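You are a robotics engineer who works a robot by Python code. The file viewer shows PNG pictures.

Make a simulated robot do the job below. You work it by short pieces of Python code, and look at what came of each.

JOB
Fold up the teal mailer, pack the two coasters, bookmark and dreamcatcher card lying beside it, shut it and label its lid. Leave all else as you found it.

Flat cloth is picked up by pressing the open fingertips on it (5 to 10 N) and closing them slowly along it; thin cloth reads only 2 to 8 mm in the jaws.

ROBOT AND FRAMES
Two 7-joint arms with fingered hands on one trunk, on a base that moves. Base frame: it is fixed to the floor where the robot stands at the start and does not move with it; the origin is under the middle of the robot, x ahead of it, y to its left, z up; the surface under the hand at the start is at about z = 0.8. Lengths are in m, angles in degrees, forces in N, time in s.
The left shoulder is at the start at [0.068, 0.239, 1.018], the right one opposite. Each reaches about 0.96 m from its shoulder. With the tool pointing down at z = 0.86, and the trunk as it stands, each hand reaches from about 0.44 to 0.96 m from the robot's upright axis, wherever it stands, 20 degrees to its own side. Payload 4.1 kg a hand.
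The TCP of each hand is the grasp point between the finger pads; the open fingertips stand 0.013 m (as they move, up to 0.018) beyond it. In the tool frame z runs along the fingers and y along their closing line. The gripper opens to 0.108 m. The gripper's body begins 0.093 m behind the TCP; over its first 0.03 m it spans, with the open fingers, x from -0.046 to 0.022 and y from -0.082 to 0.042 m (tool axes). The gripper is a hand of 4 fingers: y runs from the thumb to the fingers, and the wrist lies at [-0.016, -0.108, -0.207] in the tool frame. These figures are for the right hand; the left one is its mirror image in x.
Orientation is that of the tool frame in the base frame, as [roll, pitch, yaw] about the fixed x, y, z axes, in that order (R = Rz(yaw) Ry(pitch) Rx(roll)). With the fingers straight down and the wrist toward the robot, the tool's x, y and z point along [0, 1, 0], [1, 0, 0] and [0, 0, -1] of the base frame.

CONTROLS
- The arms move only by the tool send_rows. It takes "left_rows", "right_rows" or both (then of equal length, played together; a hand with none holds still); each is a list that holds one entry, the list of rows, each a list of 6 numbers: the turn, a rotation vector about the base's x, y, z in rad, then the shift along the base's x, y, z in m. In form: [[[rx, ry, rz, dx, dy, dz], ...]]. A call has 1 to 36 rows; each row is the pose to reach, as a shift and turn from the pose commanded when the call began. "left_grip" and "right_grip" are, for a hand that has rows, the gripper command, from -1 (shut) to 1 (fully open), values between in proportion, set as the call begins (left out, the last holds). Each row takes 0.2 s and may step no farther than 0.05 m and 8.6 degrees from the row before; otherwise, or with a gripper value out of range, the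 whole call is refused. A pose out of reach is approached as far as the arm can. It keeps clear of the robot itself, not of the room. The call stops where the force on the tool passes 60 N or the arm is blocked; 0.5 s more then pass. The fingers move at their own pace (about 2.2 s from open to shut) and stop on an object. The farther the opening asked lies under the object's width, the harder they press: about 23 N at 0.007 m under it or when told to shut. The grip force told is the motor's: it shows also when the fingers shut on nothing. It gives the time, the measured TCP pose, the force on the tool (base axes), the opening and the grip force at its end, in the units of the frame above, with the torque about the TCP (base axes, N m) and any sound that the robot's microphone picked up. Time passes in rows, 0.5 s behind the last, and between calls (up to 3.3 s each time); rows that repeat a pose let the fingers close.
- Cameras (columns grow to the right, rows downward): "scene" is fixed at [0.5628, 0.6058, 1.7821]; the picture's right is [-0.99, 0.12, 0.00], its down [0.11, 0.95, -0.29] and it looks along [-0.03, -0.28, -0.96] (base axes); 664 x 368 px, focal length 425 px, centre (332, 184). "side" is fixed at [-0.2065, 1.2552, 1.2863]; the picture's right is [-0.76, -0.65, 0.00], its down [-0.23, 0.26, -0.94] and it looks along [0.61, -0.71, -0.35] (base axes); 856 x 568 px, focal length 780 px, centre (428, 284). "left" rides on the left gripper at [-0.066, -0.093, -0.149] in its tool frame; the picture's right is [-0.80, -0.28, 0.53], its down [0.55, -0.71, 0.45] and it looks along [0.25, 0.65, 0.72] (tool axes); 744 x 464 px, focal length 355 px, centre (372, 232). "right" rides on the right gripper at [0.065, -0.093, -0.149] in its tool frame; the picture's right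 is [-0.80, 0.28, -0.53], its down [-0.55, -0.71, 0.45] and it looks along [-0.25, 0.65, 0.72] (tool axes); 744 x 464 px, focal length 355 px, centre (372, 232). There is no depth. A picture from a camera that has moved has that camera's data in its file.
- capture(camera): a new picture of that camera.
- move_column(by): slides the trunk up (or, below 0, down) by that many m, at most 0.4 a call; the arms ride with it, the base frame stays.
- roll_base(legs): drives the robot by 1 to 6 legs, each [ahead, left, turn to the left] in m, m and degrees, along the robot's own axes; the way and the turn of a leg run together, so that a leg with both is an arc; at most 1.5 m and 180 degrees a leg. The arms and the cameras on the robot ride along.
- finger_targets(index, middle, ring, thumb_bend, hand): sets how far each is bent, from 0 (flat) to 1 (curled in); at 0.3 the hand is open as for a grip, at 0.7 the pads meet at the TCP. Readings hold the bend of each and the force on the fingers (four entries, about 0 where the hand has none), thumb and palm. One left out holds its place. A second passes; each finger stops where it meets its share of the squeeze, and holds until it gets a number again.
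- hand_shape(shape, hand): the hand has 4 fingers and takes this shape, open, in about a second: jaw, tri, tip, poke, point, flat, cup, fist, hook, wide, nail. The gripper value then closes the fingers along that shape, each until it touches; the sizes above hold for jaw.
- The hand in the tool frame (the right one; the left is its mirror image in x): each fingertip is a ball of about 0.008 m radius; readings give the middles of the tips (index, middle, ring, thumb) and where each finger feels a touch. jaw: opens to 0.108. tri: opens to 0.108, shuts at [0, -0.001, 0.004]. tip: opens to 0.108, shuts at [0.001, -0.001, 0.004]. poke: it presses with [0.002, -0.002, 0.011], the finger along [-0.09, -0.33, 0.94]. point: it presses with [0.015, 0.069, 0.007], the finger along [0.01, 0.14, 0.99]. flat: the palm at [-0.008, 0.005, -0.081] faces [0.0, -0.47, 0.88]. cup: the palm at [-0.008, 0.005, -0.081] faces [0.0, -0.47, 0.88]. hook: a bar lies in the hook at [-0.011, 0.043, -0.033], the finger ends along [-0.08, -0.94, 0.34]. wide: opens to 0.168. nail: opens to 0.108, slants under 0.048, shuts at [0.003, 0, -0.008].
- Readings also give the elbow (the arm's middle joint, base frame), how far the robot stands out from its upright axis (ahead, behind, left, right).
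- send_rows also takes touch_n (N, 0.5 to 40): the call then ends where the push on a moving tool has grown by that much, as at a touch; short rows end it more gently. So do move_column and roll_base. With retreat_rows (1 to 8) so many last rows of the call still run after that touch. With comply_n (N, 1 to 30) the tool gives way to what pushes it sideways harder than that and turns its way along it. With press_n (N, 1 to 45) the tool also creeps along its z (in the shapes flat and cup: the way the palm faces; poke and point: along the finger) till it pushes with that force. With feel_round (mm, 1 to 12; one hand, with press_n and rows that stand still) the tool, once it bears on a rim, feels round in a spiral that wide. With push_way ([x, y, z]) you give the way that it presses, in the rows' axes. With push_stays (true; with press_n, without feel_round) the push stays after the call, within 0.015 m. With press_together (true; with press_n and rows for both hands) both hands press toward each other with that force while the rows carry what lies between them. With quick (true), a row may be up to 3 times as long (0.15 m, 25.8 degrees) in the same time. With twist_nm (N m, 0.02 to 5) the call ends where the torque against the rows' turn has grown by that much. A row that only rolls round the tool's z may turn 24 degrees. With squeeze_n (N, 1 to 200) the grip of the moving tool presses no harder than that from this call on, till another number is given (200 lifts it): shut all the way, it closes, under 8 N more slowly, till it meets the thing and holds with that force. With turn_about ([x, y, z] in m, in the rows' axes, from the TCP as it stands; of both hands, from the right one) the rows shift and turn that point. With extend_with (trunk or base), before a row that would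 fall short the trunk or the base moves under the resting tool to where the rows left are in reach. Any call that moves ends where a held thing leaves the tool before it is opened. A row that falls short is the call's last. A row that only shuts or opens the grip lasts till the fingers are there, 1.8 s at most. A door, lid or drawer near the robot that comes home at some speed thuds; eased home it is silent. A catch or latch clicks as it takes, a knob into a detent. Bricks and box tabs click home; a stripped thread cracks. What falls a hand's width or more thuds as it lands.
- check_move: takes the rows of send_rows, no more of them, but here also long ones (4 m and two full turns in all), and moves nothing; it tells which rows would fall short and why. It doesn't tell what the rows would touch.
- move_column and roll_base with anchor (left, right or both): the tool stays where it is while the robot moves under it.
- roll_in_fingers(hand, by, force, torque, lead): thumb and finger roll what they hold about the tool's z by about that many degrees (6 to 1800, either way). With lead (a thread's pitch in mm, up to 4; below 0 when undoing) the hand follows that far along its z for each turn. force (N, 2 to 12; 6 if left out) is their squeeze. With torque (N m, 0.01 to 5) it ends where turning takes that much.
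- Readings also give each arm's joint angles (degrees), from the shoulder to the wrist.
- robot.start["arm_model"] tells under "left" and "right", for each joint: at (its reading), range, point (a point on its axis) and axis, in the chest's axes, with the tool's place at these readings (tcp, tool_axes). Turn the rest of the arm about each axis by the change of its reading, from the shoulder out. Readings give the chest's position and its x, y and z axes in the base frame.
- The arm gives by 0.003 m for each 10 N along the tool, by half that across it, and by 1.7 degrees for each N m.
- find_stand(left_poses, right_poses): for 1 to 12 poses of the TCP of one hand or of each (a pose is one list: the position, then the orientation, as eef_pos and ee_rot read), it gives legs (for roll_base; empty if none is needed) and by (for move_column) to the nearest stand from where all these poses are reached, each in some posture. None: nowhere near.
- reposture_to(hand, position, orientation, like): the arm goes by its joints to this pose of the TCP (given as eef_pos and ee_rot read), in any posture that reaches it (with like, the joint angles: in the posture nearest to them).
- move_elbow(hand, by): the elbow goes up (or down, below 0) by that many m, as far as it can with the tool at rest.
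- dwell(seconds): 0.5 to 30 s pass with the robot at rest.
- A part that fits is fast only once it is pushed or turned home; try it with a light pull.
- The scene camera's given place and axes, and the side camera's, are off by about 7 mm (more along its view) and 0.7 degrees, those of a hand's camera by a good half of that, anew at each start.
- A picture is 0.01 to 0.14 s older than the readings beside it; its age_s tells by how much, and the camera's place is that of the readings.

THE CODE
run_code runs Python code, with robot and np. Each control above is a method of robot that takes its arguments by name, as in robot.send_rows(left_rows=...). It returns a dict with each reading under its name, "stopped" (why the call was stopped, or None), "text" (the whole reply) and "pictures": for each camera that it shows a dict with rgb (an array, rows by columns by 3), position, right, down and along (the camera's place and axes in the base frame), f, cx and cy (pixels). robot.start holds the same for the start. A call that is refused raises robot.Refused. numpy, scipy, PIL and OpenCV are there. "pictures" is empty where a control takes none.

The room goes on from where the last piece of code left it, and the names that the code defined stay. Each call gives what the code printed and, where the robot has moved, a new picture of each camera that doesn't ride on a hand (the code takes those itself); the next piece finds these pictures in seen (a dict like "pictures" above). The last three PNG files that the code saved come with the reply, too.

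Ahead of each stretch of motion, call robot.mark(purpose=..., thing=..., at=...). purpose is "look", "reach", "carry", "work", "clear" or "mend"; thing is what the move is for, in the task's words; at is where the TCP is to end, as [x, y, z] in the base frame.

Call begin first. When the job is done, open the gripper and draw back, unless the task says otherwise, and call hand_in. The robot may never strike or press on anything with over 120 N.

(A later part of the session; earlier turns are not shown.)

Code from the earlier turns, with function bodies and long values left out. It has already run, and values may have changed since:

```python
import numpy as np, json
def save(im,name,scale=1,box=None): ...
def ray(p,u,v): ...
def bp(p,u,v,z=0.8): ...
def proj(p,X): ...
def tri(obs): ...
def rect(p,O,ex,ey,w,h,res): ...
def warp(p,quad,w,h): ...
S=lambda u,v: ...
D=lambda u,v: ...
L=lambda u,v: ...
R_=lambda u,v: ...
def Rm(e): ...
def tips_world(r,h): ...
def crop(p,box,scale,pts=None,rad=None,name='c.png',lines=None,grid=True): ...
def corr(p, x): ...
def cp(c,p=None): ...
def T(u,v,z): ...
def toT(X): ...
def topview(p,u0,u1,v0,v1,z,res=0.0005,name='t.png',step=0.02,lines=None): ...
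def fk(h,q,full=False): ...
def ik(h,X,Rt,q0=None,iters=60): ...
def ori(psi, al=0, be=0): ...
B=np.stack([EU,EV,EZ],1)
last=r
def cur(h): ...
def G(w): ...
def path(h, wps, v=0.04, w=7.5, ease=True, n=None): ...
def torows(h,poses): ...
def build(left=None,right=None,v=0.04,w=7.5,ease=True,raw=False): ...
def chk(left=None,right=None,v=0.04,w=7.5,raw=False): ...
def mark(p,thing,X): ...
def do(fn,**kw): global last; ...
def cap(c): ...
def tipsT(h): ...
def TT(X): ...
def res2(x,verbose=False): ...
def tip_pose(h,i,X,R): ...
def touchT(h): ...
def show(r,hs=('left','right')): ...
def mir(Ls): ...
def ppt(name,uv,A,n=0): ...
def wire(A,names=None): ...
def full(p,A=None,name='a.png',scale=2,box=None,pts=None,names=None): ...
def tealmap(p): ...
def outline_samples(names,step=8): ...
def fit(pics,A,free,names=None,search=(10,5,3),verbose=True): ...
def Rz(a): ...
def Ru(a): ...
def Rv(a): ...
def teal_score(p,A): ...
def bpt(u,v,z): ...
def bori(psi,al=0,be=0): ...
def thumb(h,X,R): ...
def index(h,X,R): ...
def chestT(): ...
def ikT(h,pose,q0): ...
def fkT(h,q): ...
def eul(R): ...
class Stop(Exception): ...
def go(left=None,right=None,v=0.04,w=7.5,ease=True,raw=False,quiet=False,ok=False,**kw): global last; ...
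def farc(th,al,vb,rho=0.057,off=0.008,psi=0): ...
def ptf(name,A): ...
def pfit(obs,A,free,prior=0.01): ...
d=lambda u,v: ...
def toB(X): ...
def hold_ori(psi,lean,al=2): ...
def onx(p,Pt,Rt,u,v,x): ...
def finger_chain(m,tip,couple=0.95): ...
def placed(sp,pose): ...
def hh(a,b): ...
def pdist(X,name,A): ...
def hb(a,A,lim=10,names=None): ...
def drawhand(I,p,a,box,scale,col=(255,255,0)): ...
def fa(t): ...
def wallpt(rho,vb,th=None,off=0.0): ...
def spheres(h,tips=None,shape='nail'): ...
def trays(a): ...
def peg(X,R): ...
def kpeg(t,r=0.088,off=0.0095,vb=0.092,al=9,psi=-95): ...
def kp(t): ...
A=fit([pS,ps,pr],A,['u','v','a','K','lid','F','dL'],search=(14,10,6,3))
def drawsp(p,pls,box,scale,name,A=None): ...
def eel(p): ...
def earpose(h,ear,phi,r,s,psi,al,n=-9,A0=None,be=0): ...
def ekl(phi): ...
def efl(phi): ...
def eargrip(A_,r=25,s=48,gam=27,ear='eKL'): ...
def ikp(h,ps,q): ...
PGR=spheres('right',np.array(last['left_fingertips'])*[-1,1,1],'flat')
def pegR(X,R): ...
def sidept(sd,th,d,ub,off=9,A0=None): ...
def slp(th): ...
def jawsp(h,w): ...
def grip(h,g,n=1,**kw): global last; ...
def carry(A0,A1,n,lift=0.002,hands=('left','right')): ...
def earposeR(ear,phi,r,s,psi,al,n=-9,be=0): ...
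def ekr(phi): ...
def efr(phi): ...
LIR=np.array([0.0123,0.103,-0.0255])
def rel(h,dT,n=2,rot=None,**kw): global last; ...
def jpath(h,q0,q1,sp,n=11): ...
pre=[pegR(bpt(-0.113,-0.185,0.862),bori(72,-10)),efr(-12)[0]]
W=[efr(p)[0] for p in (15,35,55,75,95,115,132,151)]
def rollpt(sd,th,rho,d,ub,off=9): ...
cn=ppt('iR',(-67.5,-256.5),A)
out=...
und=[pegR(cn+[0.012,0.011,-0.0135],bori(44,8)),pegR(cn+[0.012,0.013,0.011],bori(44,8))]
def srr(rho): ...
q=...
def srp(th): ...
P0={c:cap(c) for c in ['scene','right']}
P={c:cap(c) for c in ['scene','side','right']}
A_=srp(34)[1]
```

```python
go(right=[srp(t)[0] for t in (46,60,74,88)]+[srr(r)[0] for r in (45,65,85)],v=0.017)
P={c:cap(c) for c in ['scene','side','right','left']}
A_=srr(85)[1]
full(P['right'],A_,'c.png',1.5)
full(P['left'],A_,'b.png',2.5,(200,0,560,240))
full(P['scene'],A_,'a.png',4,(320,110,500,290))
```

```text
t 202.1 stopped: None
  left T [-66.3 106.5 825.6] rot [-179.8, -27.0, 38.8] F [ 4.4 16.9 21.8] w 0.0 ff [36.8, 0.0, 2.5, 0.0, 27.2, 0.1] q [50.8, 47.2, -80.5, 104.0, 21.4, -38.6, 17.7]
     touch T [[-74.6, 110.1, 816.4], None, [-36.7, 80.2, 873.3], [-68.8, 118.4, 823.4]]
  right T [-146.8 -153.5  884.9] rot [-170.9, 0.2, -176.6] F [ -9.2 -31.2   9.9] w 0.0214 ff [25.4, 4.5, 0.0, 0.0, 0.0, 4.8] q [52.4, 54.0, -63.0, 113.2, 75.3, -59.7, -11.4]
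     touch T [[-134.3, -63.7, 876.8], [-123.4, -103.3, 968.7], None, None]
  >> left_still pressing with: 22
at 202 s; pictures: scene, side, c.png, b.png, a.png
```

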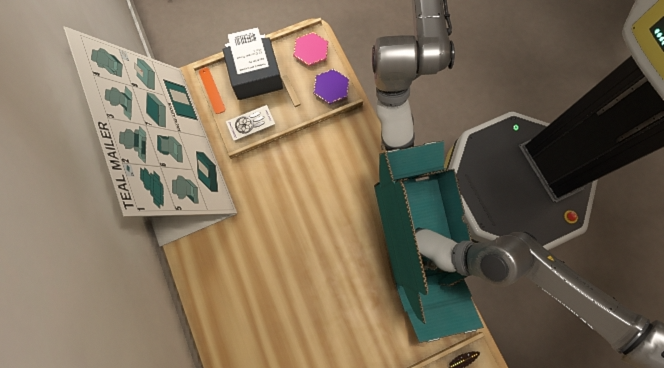

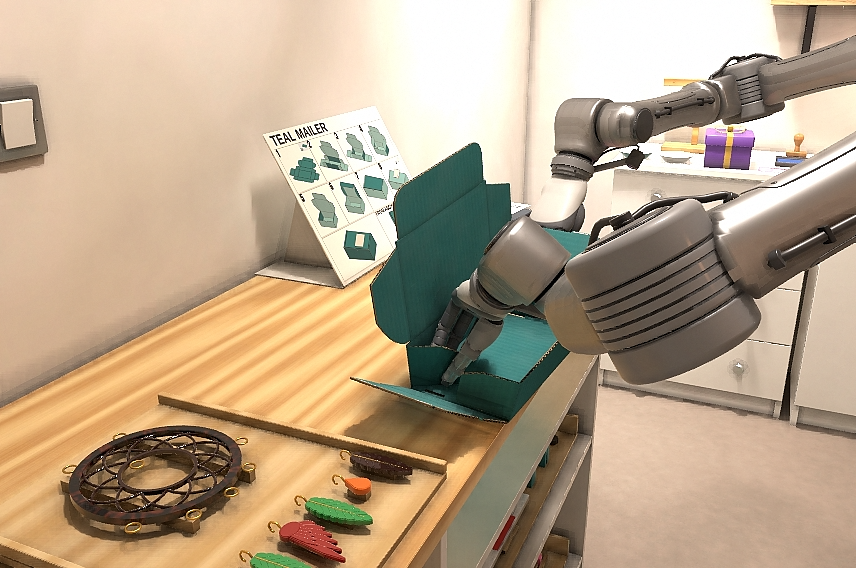

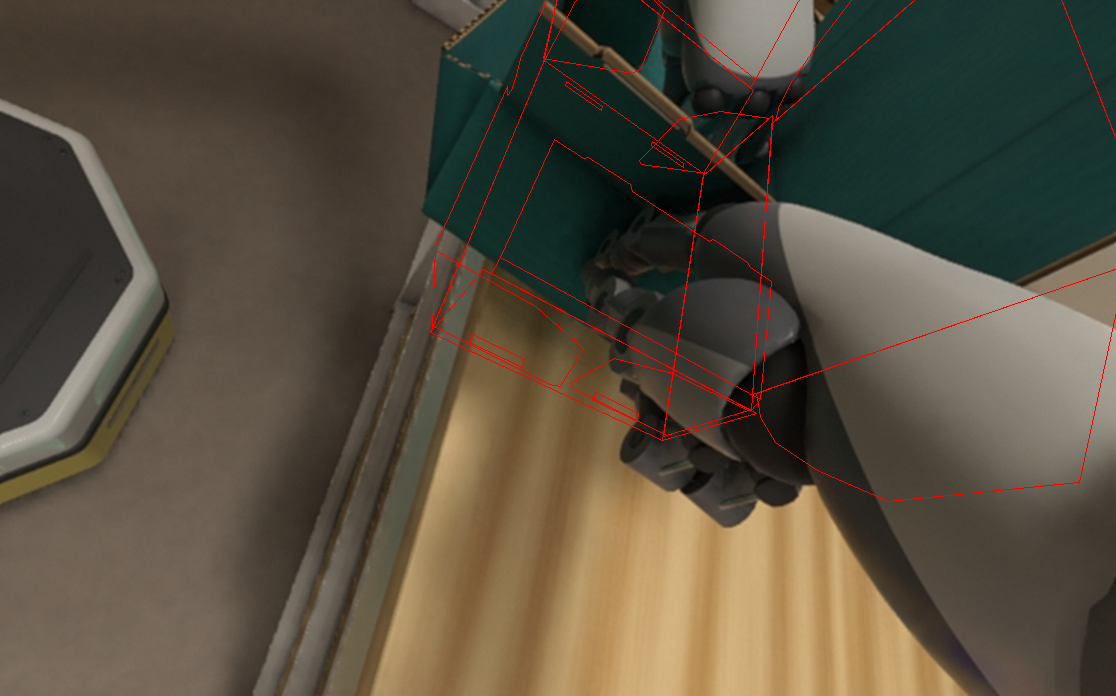

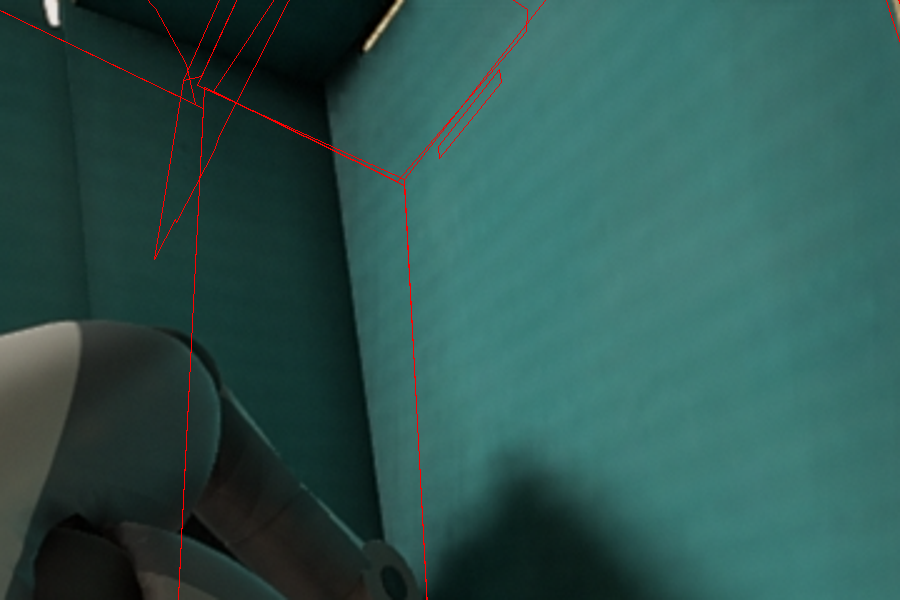

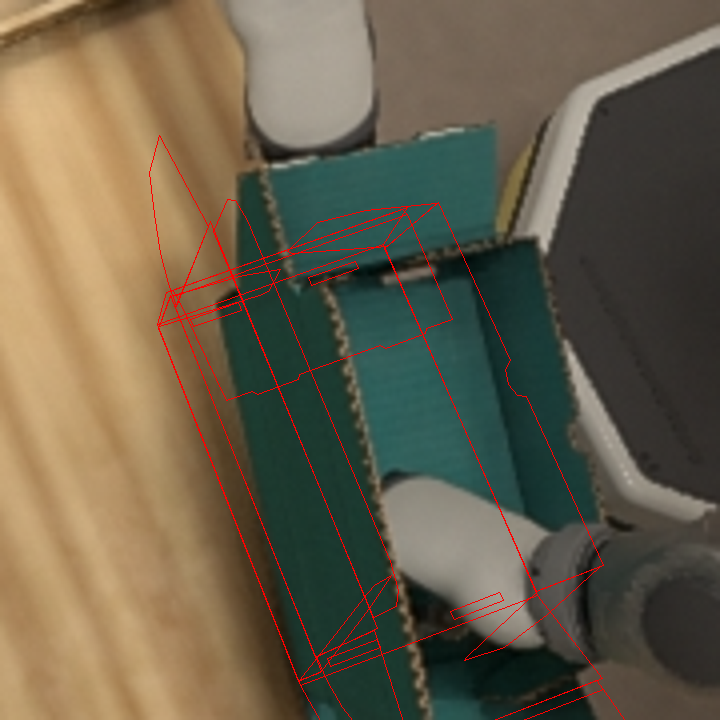

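```python
full(P['side'],None,'b.png',3,(330,130,630,440))
full(P['scene'],None,'a.png',4,(340,110,520,350))
full(P['left'],None,'c.png',1.5)
print(last['left_touch'],last['right_touch'],tipsT('left'),tipsT('right'))
```

```text
[[-0.0098, -0.0065, 0.0053], None, [0.0373, 0.0353, -0.0346], [0.0009, -0.012, 0.003]] [[0.0087, 0.0904, -0.0063], [-0.0114, 0.0404, -0.0913], None, None] [[-0.07356935  0.10827586  0.82105045]
 [-0.05751868  0.10945845  0.82929105]
 [-0.04527989  0.11534432  0.84080099]
 [-0.07014461  0.12303512  0.82227324]] [[-0.13996487 -0.06909399  0.88025477]
 [-0.1363194  -0.15255606  0.94728165]
 [-0.11953626 -0.15924688  0.95322968]
 [-0.14720117 -0.09508423  0.90604009]]
at 202 s; pictures: b.png, a.png, c.png
```

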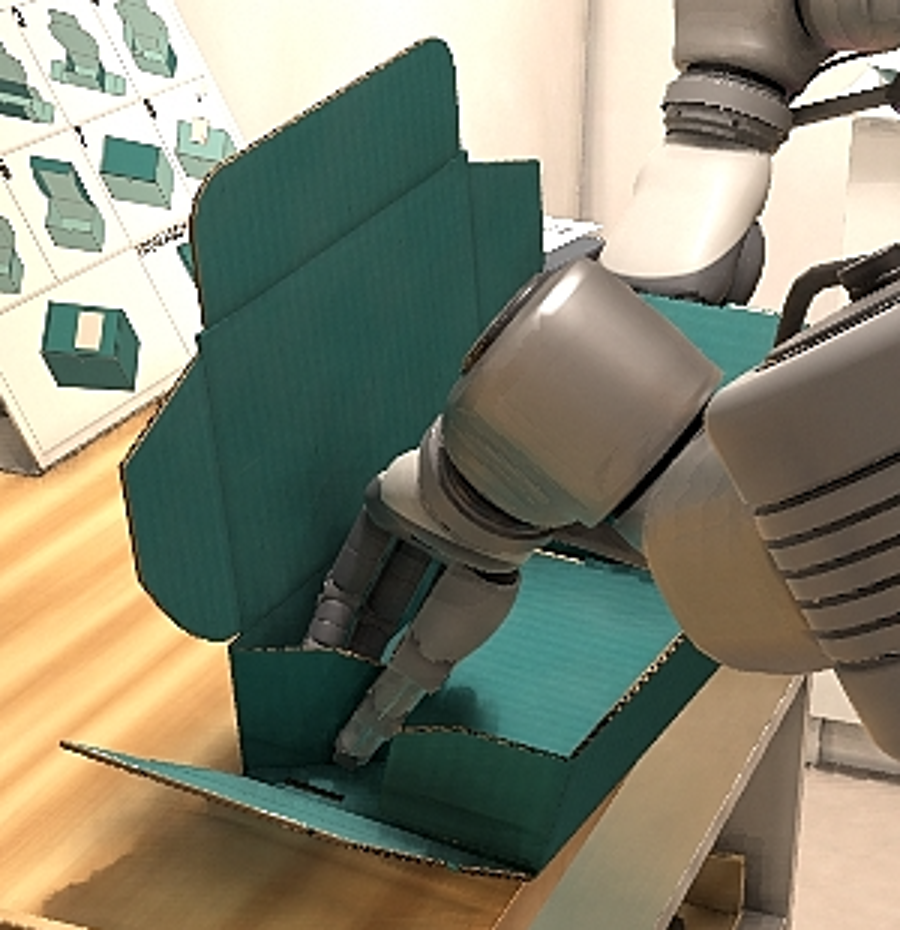

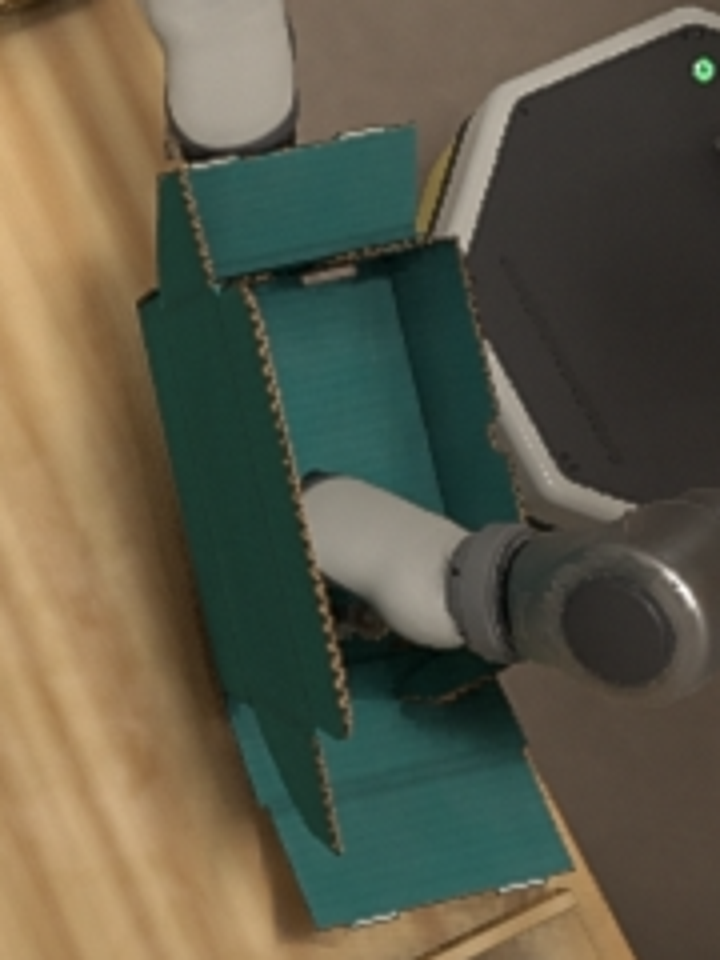

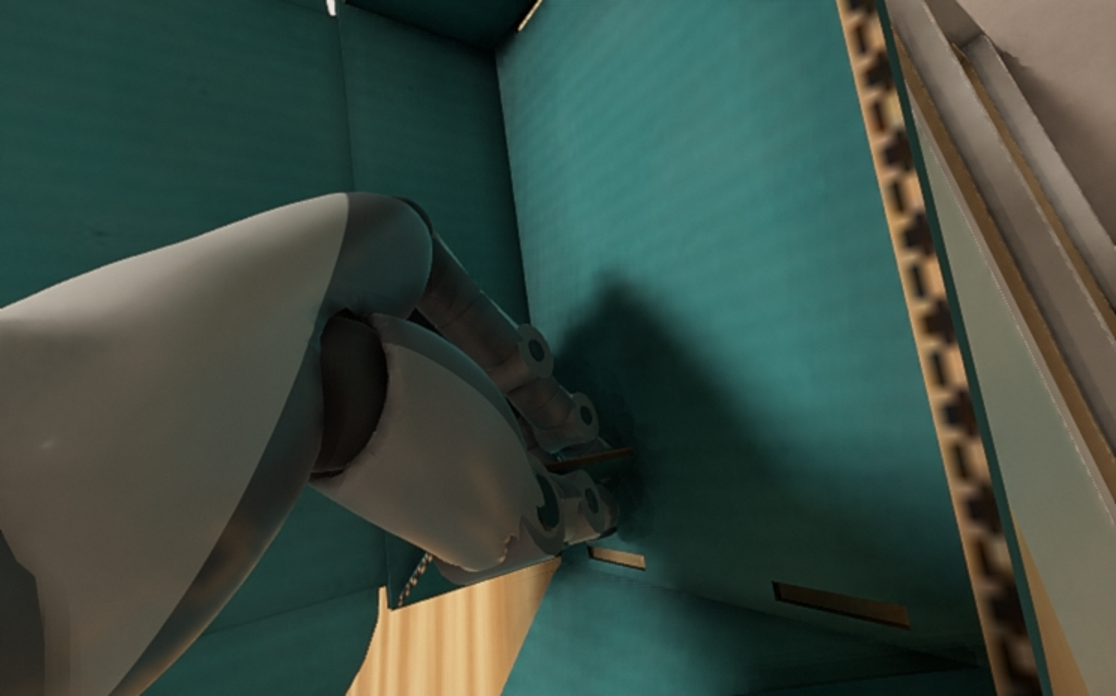

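```python
sd_=lambda x,y:np.array([330+x/3,130+y/3]);sc_=lambda x,y:np.array([340+x/4,110+y/4])
obs=[(P['side'],'K',(142.5,110.5),sd_(232,648)),(P['side'],'base',(74,113),sd_(245,775)),(P['side'],'F',(-142.5,110.5),sd_(570,757)),(P['side'],'base',(-74,113),sd_(535,872)),(P['side'],'iL',(67.5,256.5),sd_(62,743)),
(P['side'],'lid',(287,102.5),sd_(198,335)),(P['side'],'lid',(287,-102.5),sd_(465,153)),(P['side'],'dR',(259,-162),sd_(539,162)),(P['side'],'dL',(259,162),sd_(122,465)),
(P['scene'],'iR',(-67.5,-256.5),sc_(414,124)),(P['scene'],'F',(-142.5,-110.5),sc_(458,237)),(P['scene'],'base',(-74,-113),sc_(392,277)),(P['scene'],'iL',(67.5,256.5),sc_(320,928)),(P['scene'],'iL',(-67.5,256.5),sc_(573,868)),(P['scene'],'K',(142.5,-110.5),sc_(139,302))]
At=pfit(obs,dict(A,roll=-15,z=0.03,oR=91,tR=-10,iR=-10),['u','v','z','a','roll','pitch','K','F','oL','iR'])
full(P['side'],At,'b.png',3,(330,130,630,440))
full(P['right'],At,'a.png',1.5)
full(P['left'],At,'c.png',1.5)
Rb,tb=ptf('base',At)
print(((tipsT('left')-tb)@Rb*1000).round(),((tipsT('right')-tb)@Rb*1000).round())
```

```text
{'u': np.float64(-118.9), 'v': np.float64(42.1), 'z': np.float64(20.4), 'a': np.float64(-12.3), 'roll': np.float64(-10.8), 'pitch': np.float64(0.4), 'K': np.float64(90.4), 'F': np.float64(74.0), 'oL': np.float64(40.7), 'iR': np.float64(-49.1)} res [-0.9 -0.2  0.1  1.8  0.7 -0.6  1.   2.3  0.1 -0.3  0.5  0.2  1.4 -0.5
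 -0.4 -0.2 -2.2 -0.3 -0.5  0.6 -0.6  0.3 -1.3 -5.4 -0.6  0.5 -0.1  1.1
  5.3 -1.1]
[[30. 73. 14.]
 [46. 76. 23.]
 [56. 82. 36.]
 [30. 88. 18.]] [[   3. -122.   37.]
 [  24. -214.   88.]
 [  42. -218.   93.]
 [   1. -153.   57.]]
at 202 s; pictures: b.png, a.png, c.png
```

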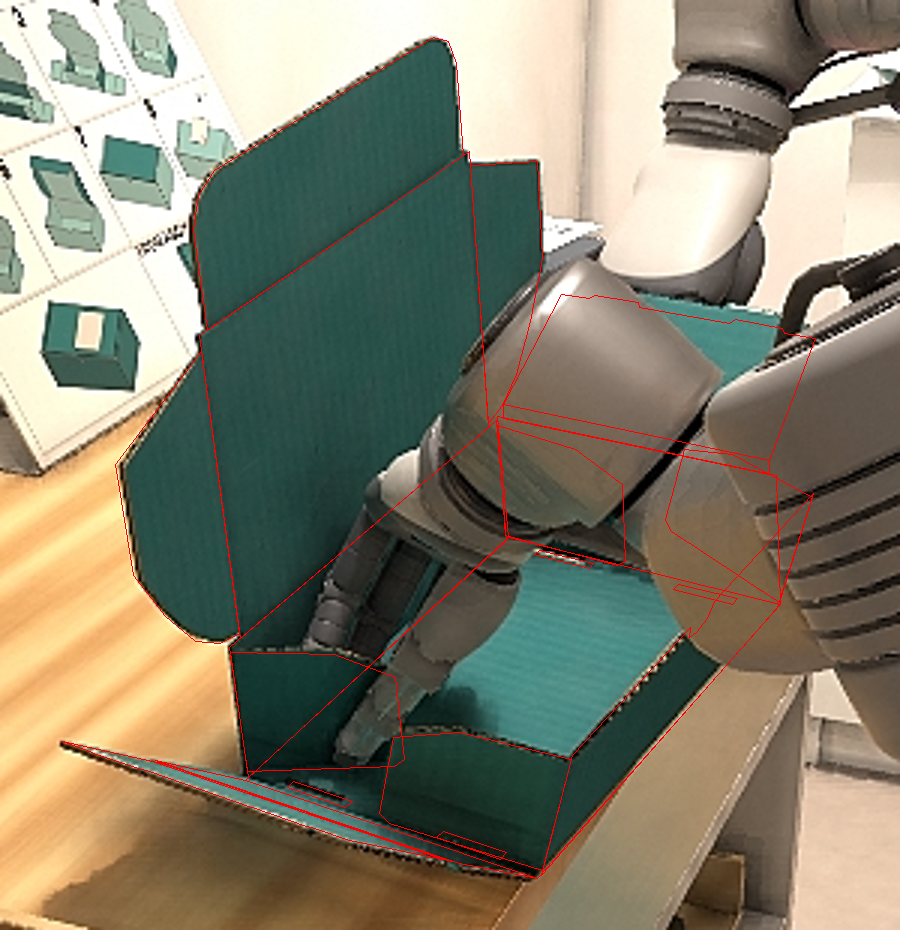

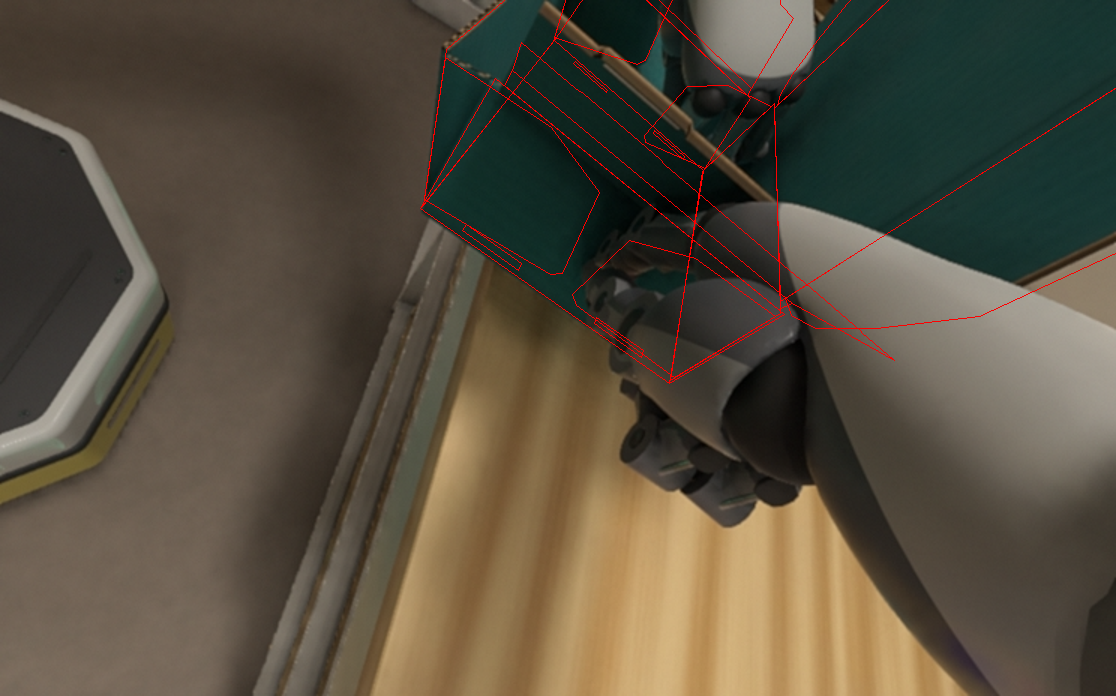

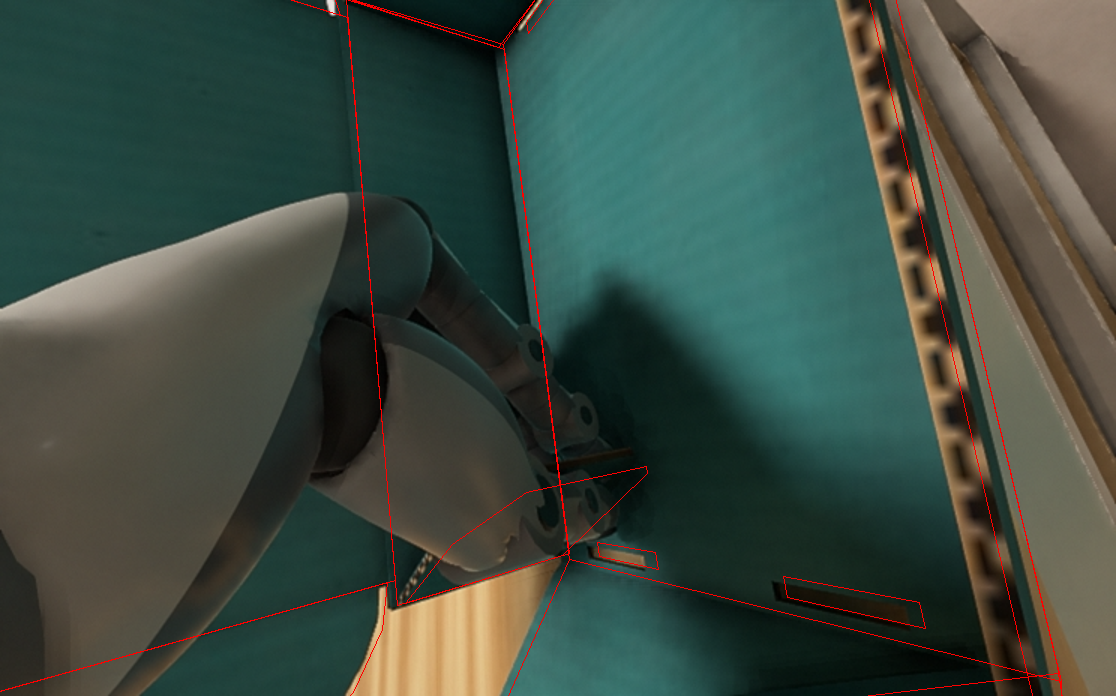

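```python
mark('mend','teal mailer: right side wall',cur('right')[0]+[-0.035,-0.15,0])
d=np.array([-0.038,-0.16,0.002]);rows=[[0,0,0]+[float(x) for x in B@(d*s)] for s in (0.03,0.08,0.15,0.23,0.32,0.42,0.54,0.68,0.82,0.94,1)]
do('send_rows',right_rows=[rows])
P={c:cap(c) for c in ['scene','side','right','left']}
A.update(u=-0.119,v=0.040,a=-12,F=74,oR=45,tR=0,iR=-10,K=91.5,eKL=135)
A_=fit([P['scene'],P['side']],A,['u','v','a','F','oL','oR','iR'],names=['F','oL','tL','iL','oR','tR','iR','eFL'],search=(12,6,3))
full(P['right'],A_,'c.png',1.5)
full(P['side'],A_,'b.png',3,(330,130,630,440))
full(P['scene'],A_,'a.png',4,(320,110,520,350))
```

```text
t 203.6 stopped: stopped in row 4 (right hand): the held thing left the tool; the commanded pose is now the measured one
  left T [-65.1 106.2 822.9] rot [-179.8, -27.0, 38.6] F [ 2.9 13.4 18.9] w 0.0 ff [31.7, 0.0, 1.8, 0.1, 24.7, 0.0] q [50.5, 47.0, -80.4, 104.2, 20.8, -38.8, 17.8]
     touch T [[-73.7, 109.3, 813.6], None, [-34.8, 80.1, 871.2], [-68.2, 118.2, 821.7]]
  right T [-151.1 -169.4  884.4] rot [-169.2, 0.3, -176.5] F [ -4.5 -14.4   2.4] w 0.0283 ff [15.5, 0.0, 0.1, 0.1, 0.1, 0.1] q [52.1, 55.7, -63.2, 114.1, 75.6, -60.6, -12.0]
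     touch T [[-134.6, -67.3, 879.2], None, None, None]
  >> left_still pressing with: 22
fit n [96, 77] rms 1.74 {'u': np.float64(-115.9), 'v': np.float64(36.2), 'a': np.float64(-11.5), 'F': np.float64(72.3), 'oL': np.float64(30.9), 'oR': np.float64(22.1), 'iR': np.float64(81.4)}
at 204 s; pictures: scene, side, c.png, b.png, a.png
```

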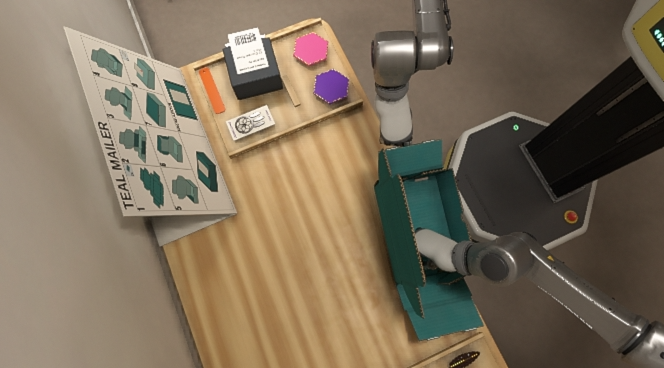

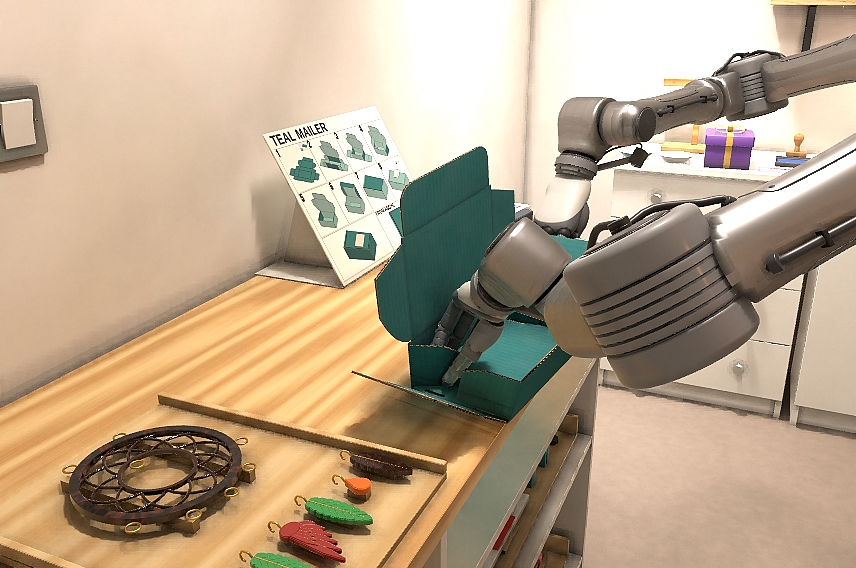

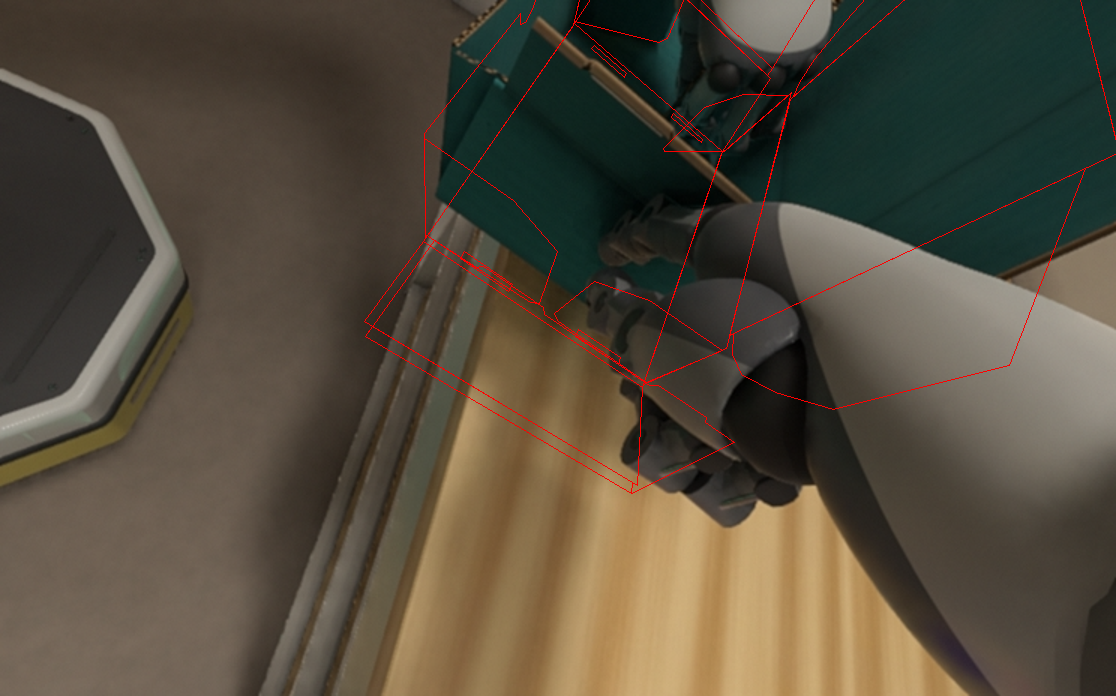

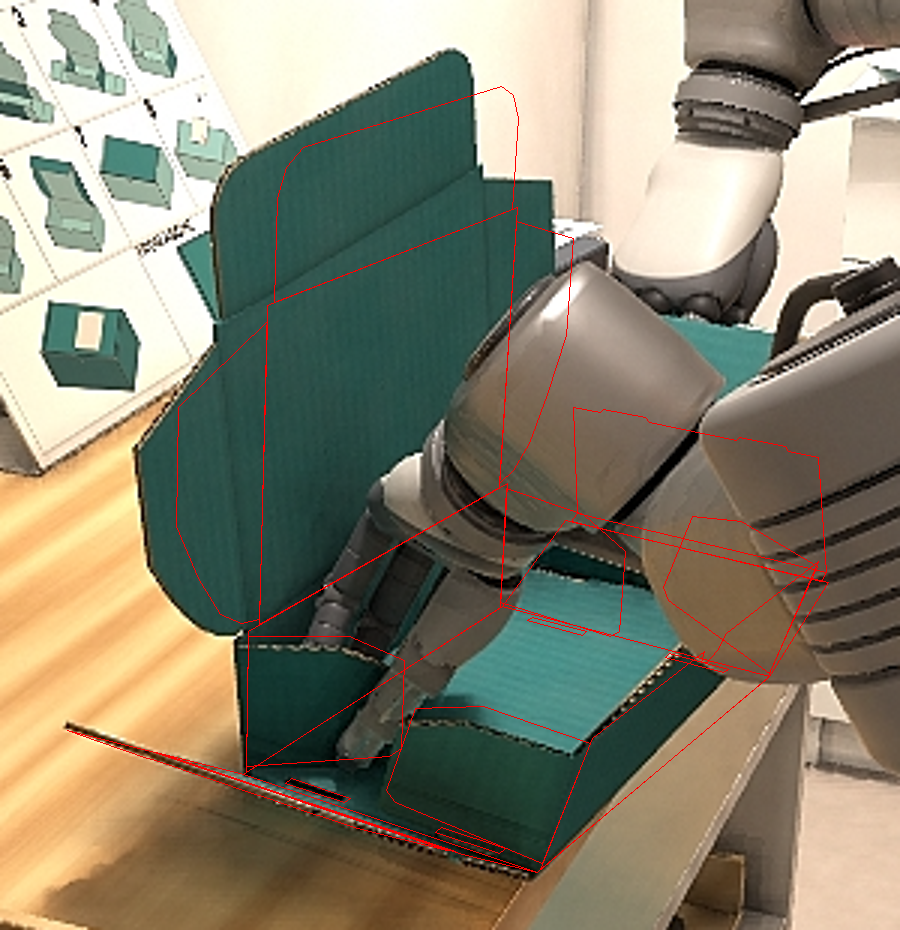

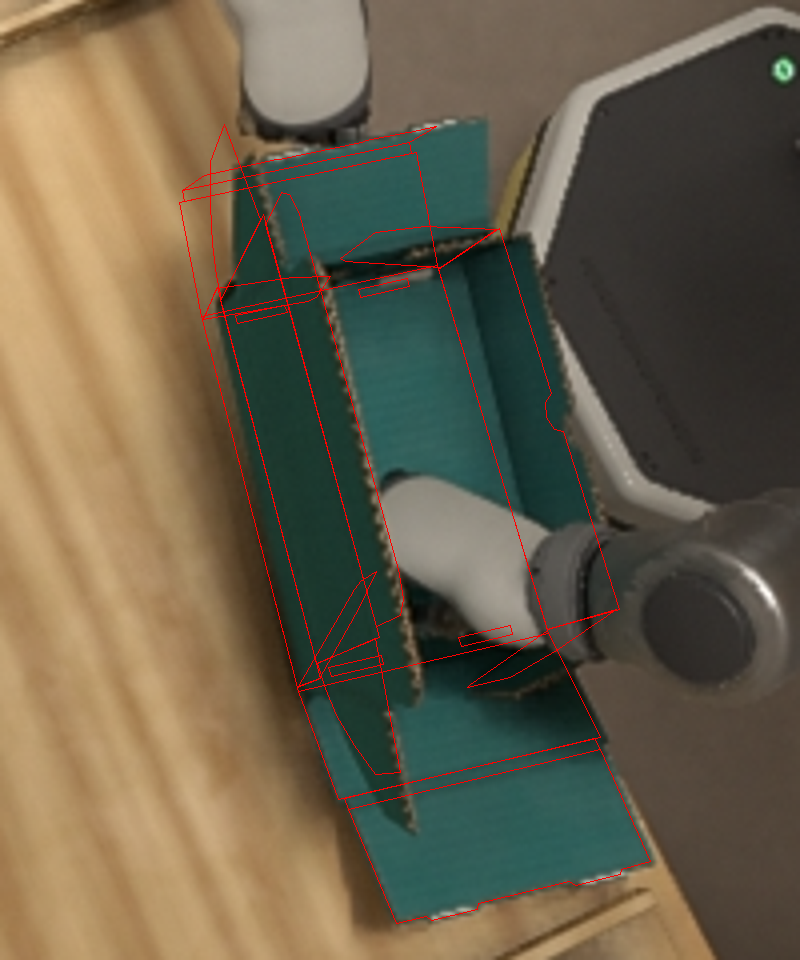

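```python
d=np.array([-0.034,-0.145,0.002]);rows=[[0,0,0]+[float(x) for x in B@(d*s)] for s in (0.03,0.08,0.15,0.23,0.32,0.42,0.54,0.68,0.82,0.94,1)]
do('send_rows',right_rows=[rows])
P={c:cap(c) for c in ['scene','side','right','left']}
A_=fit([P['scene'],P['side']],A,['u','v','a','F','oL','oR','iR'],names=['F','oL','tL','iL','oR','tR','iR','eFL'],search=(12,6,3))
full(P['right'],A_,'c.png',1.5)
full(P['side'],A_,'b.png',3,(330,130,630,440))
full(P['scene'],A_,'a.png',4,(320,110,520,350))
```

```text
t 206.4 stopped: None
  left T [-67.  102.8 818.9] rot [-179.7, -26.9, 38.7] F [ 0.9  6.3 22.4] w 0.0 ff [25.9, 0.7, 5.3, 0.0, 24.2, 0.1] q [50.4, 46.3, -80.5, 103.6, 20.8, -39.0, 17.8]
     touch T [[-74.7, 103.7, 809.7], [-61.6, 112.2, 823.4], [-46.8, 119.7, 832.6], [-68.5, 111.6, 816.3]]
  right T [-184.1 -308.2  887.1] rot [-168.9, 0.2, -176.6] F [-0.3 -0.  -1.1] w 0.0356 ff [0.1, 0.0, 0.0, 0.0, 0.1, 0.0] q [44.0, 72.9, -58.3, 116.8, 87.1, -56.1, -28.6]
  >> left_still pressing with: 22
fit n [120, 79] rms 1.27 {'u': np.float64(-119.7), 'v': np.float64(33.8), 'a': np.float64(-12.2), 'F': np.float64(71.4), 'oL': np.float64(38.1), 'oR': np.float64(43.5), 'iR': np.float64(-0.9)}
at 206 s; pictures: scene, side, c.png, b.png, a.png
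```

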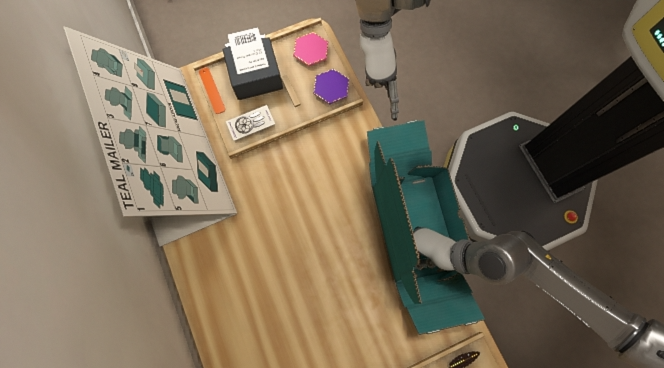

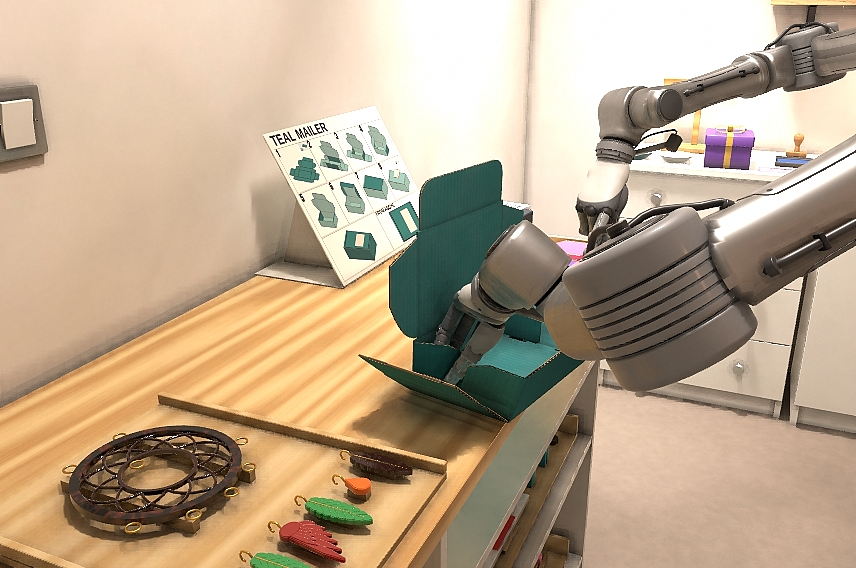

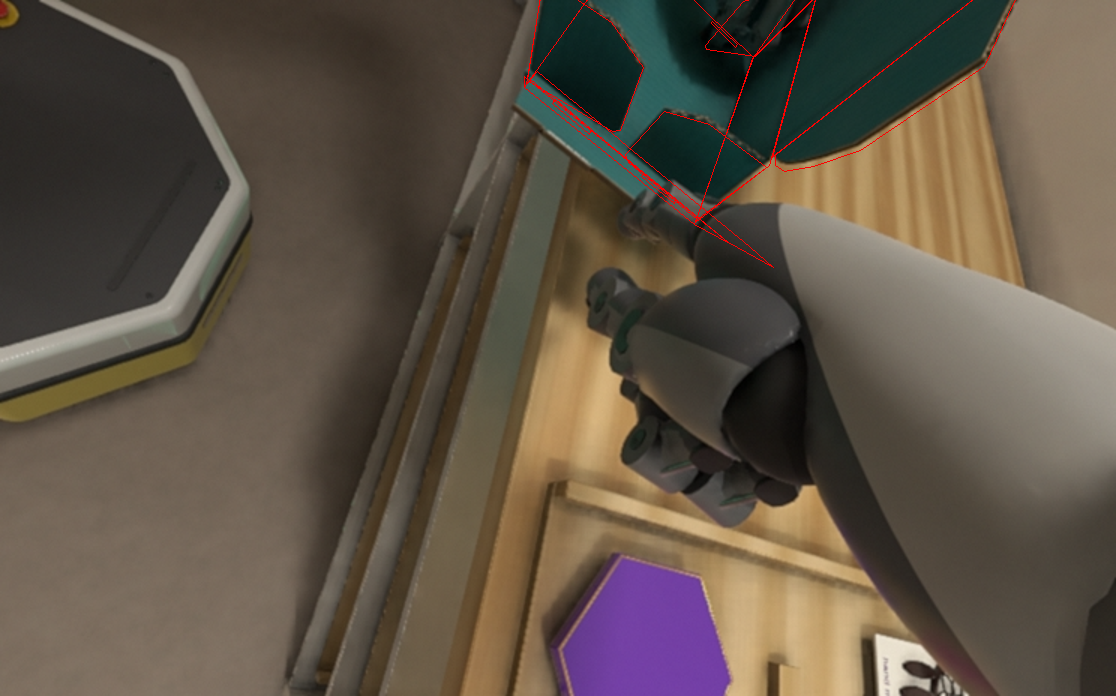

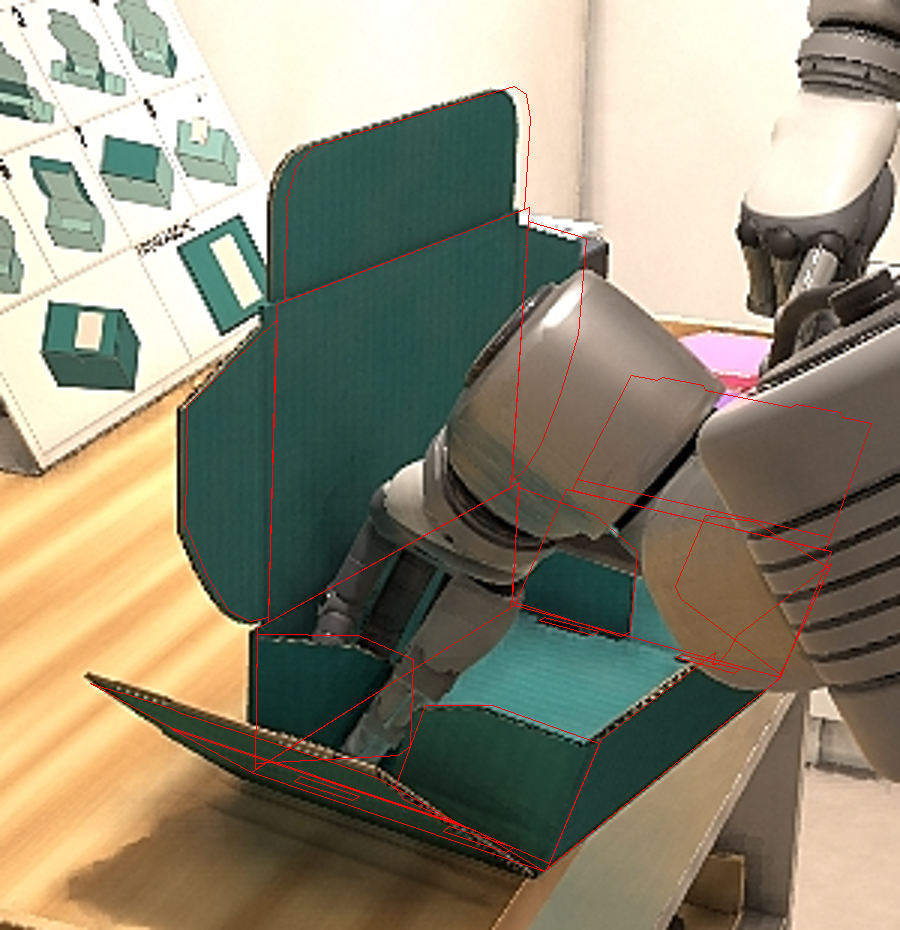

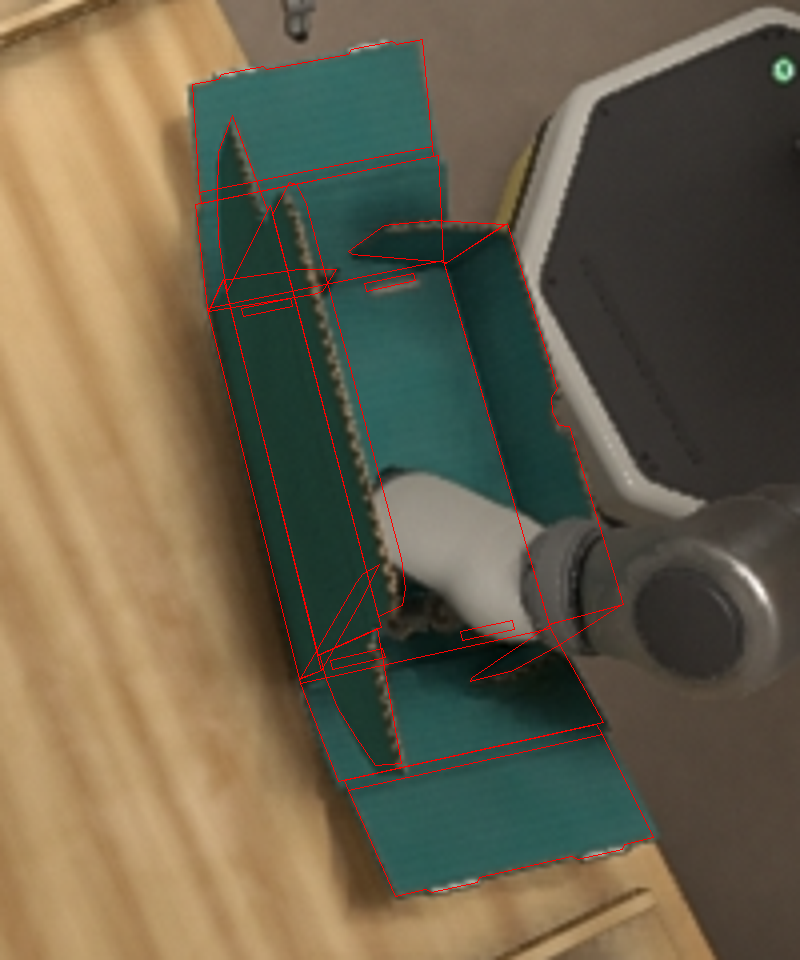

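```python
sd_=lambda x,y:np.array([330+x/3,130+y/3]);sc_=lambda x,y:np.array([320+x/4,110+y/4]);rc_=lambda x,y:np.array([x,y])/1.5
obs=[(P['right'],'iR',(-67.5,-256.5),rc_(515,104)),(P['scene'],'iR',(-67.5,-256.5),sc_(423,40)),(P['scene'],'iR',(67.5,-256.5),sc_(192,85)),(P['scene'],'oR',(-74,-183),sc_(447,165)),(P['right'],'oR',(-74,-183),rc_(523,80))]
A2=pfit(obs,dict(A_,tR=-5),['oR','iR'])
A2=fit([P['scene'],P['side'],P['right']],dict(A2,K=91,lid=-1.5),['u','v','a','F','oL','oR','iR','eFR'],names=['F','oL','tL','iL','oR','tR','iR','eFL','eFR'],search=(4,3))
A2=fit([P['scene'],P['side'],P['right']],A2,['lid','dR'],names=['lid','tuck','dL','dR'],search=(5,3))
full(P['right'],A2,'c.png',2.5,(300,0,744,240))
full(P['side'],A2,'b.png',3,(330,130,630,440))
full(P['left'],A2,'a.png',1.5)
for q_ in ((148,-116),(158,-131),(180,-147),(208,-162),(259,-162)): print(q_,(Rz(-A2['a'])@(ppt('dR',q_,A2,0.85)-[A2['u'],A2['v'],0.801])*1000).round(1))
```

```text
{'oR': np.float64(42.1), 'iR': np.float64(-4.9)} res [ 0.8  0.2 -2.3 -1.4 -1.3 -1.7 -2.3 -2.5  0.  -0.3]
fit n [122, 76, 37] rms 1.17 {'u': np.float64(-119.8), 'v': np.float64(35.6), 'a': np.float64(-12.4), 'F': np.float64(73.6), 'oL': np.float64(38.6), 'oR': np.float64(43.6), 'iR': np.float64(-9.8), 'eFR': np.float64(81.4)}
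fit n [47, 43, 1] rms 1.35 {'lid': np.float64(-1.3), 'dR': np.float64(-12.5)}
(148, -116) [  74.9 -115.9   74. ]
(158, -131) [  78.2 -130.5   84. ]
(180, -147) [  81.8 -146.1  105.9]
(208, -162) [  85.2 -160.8  133.9]
(259, -162) [  85.4 -160.8  184.9]
at 206 s; pictures: c.png, b.png, a.png
```

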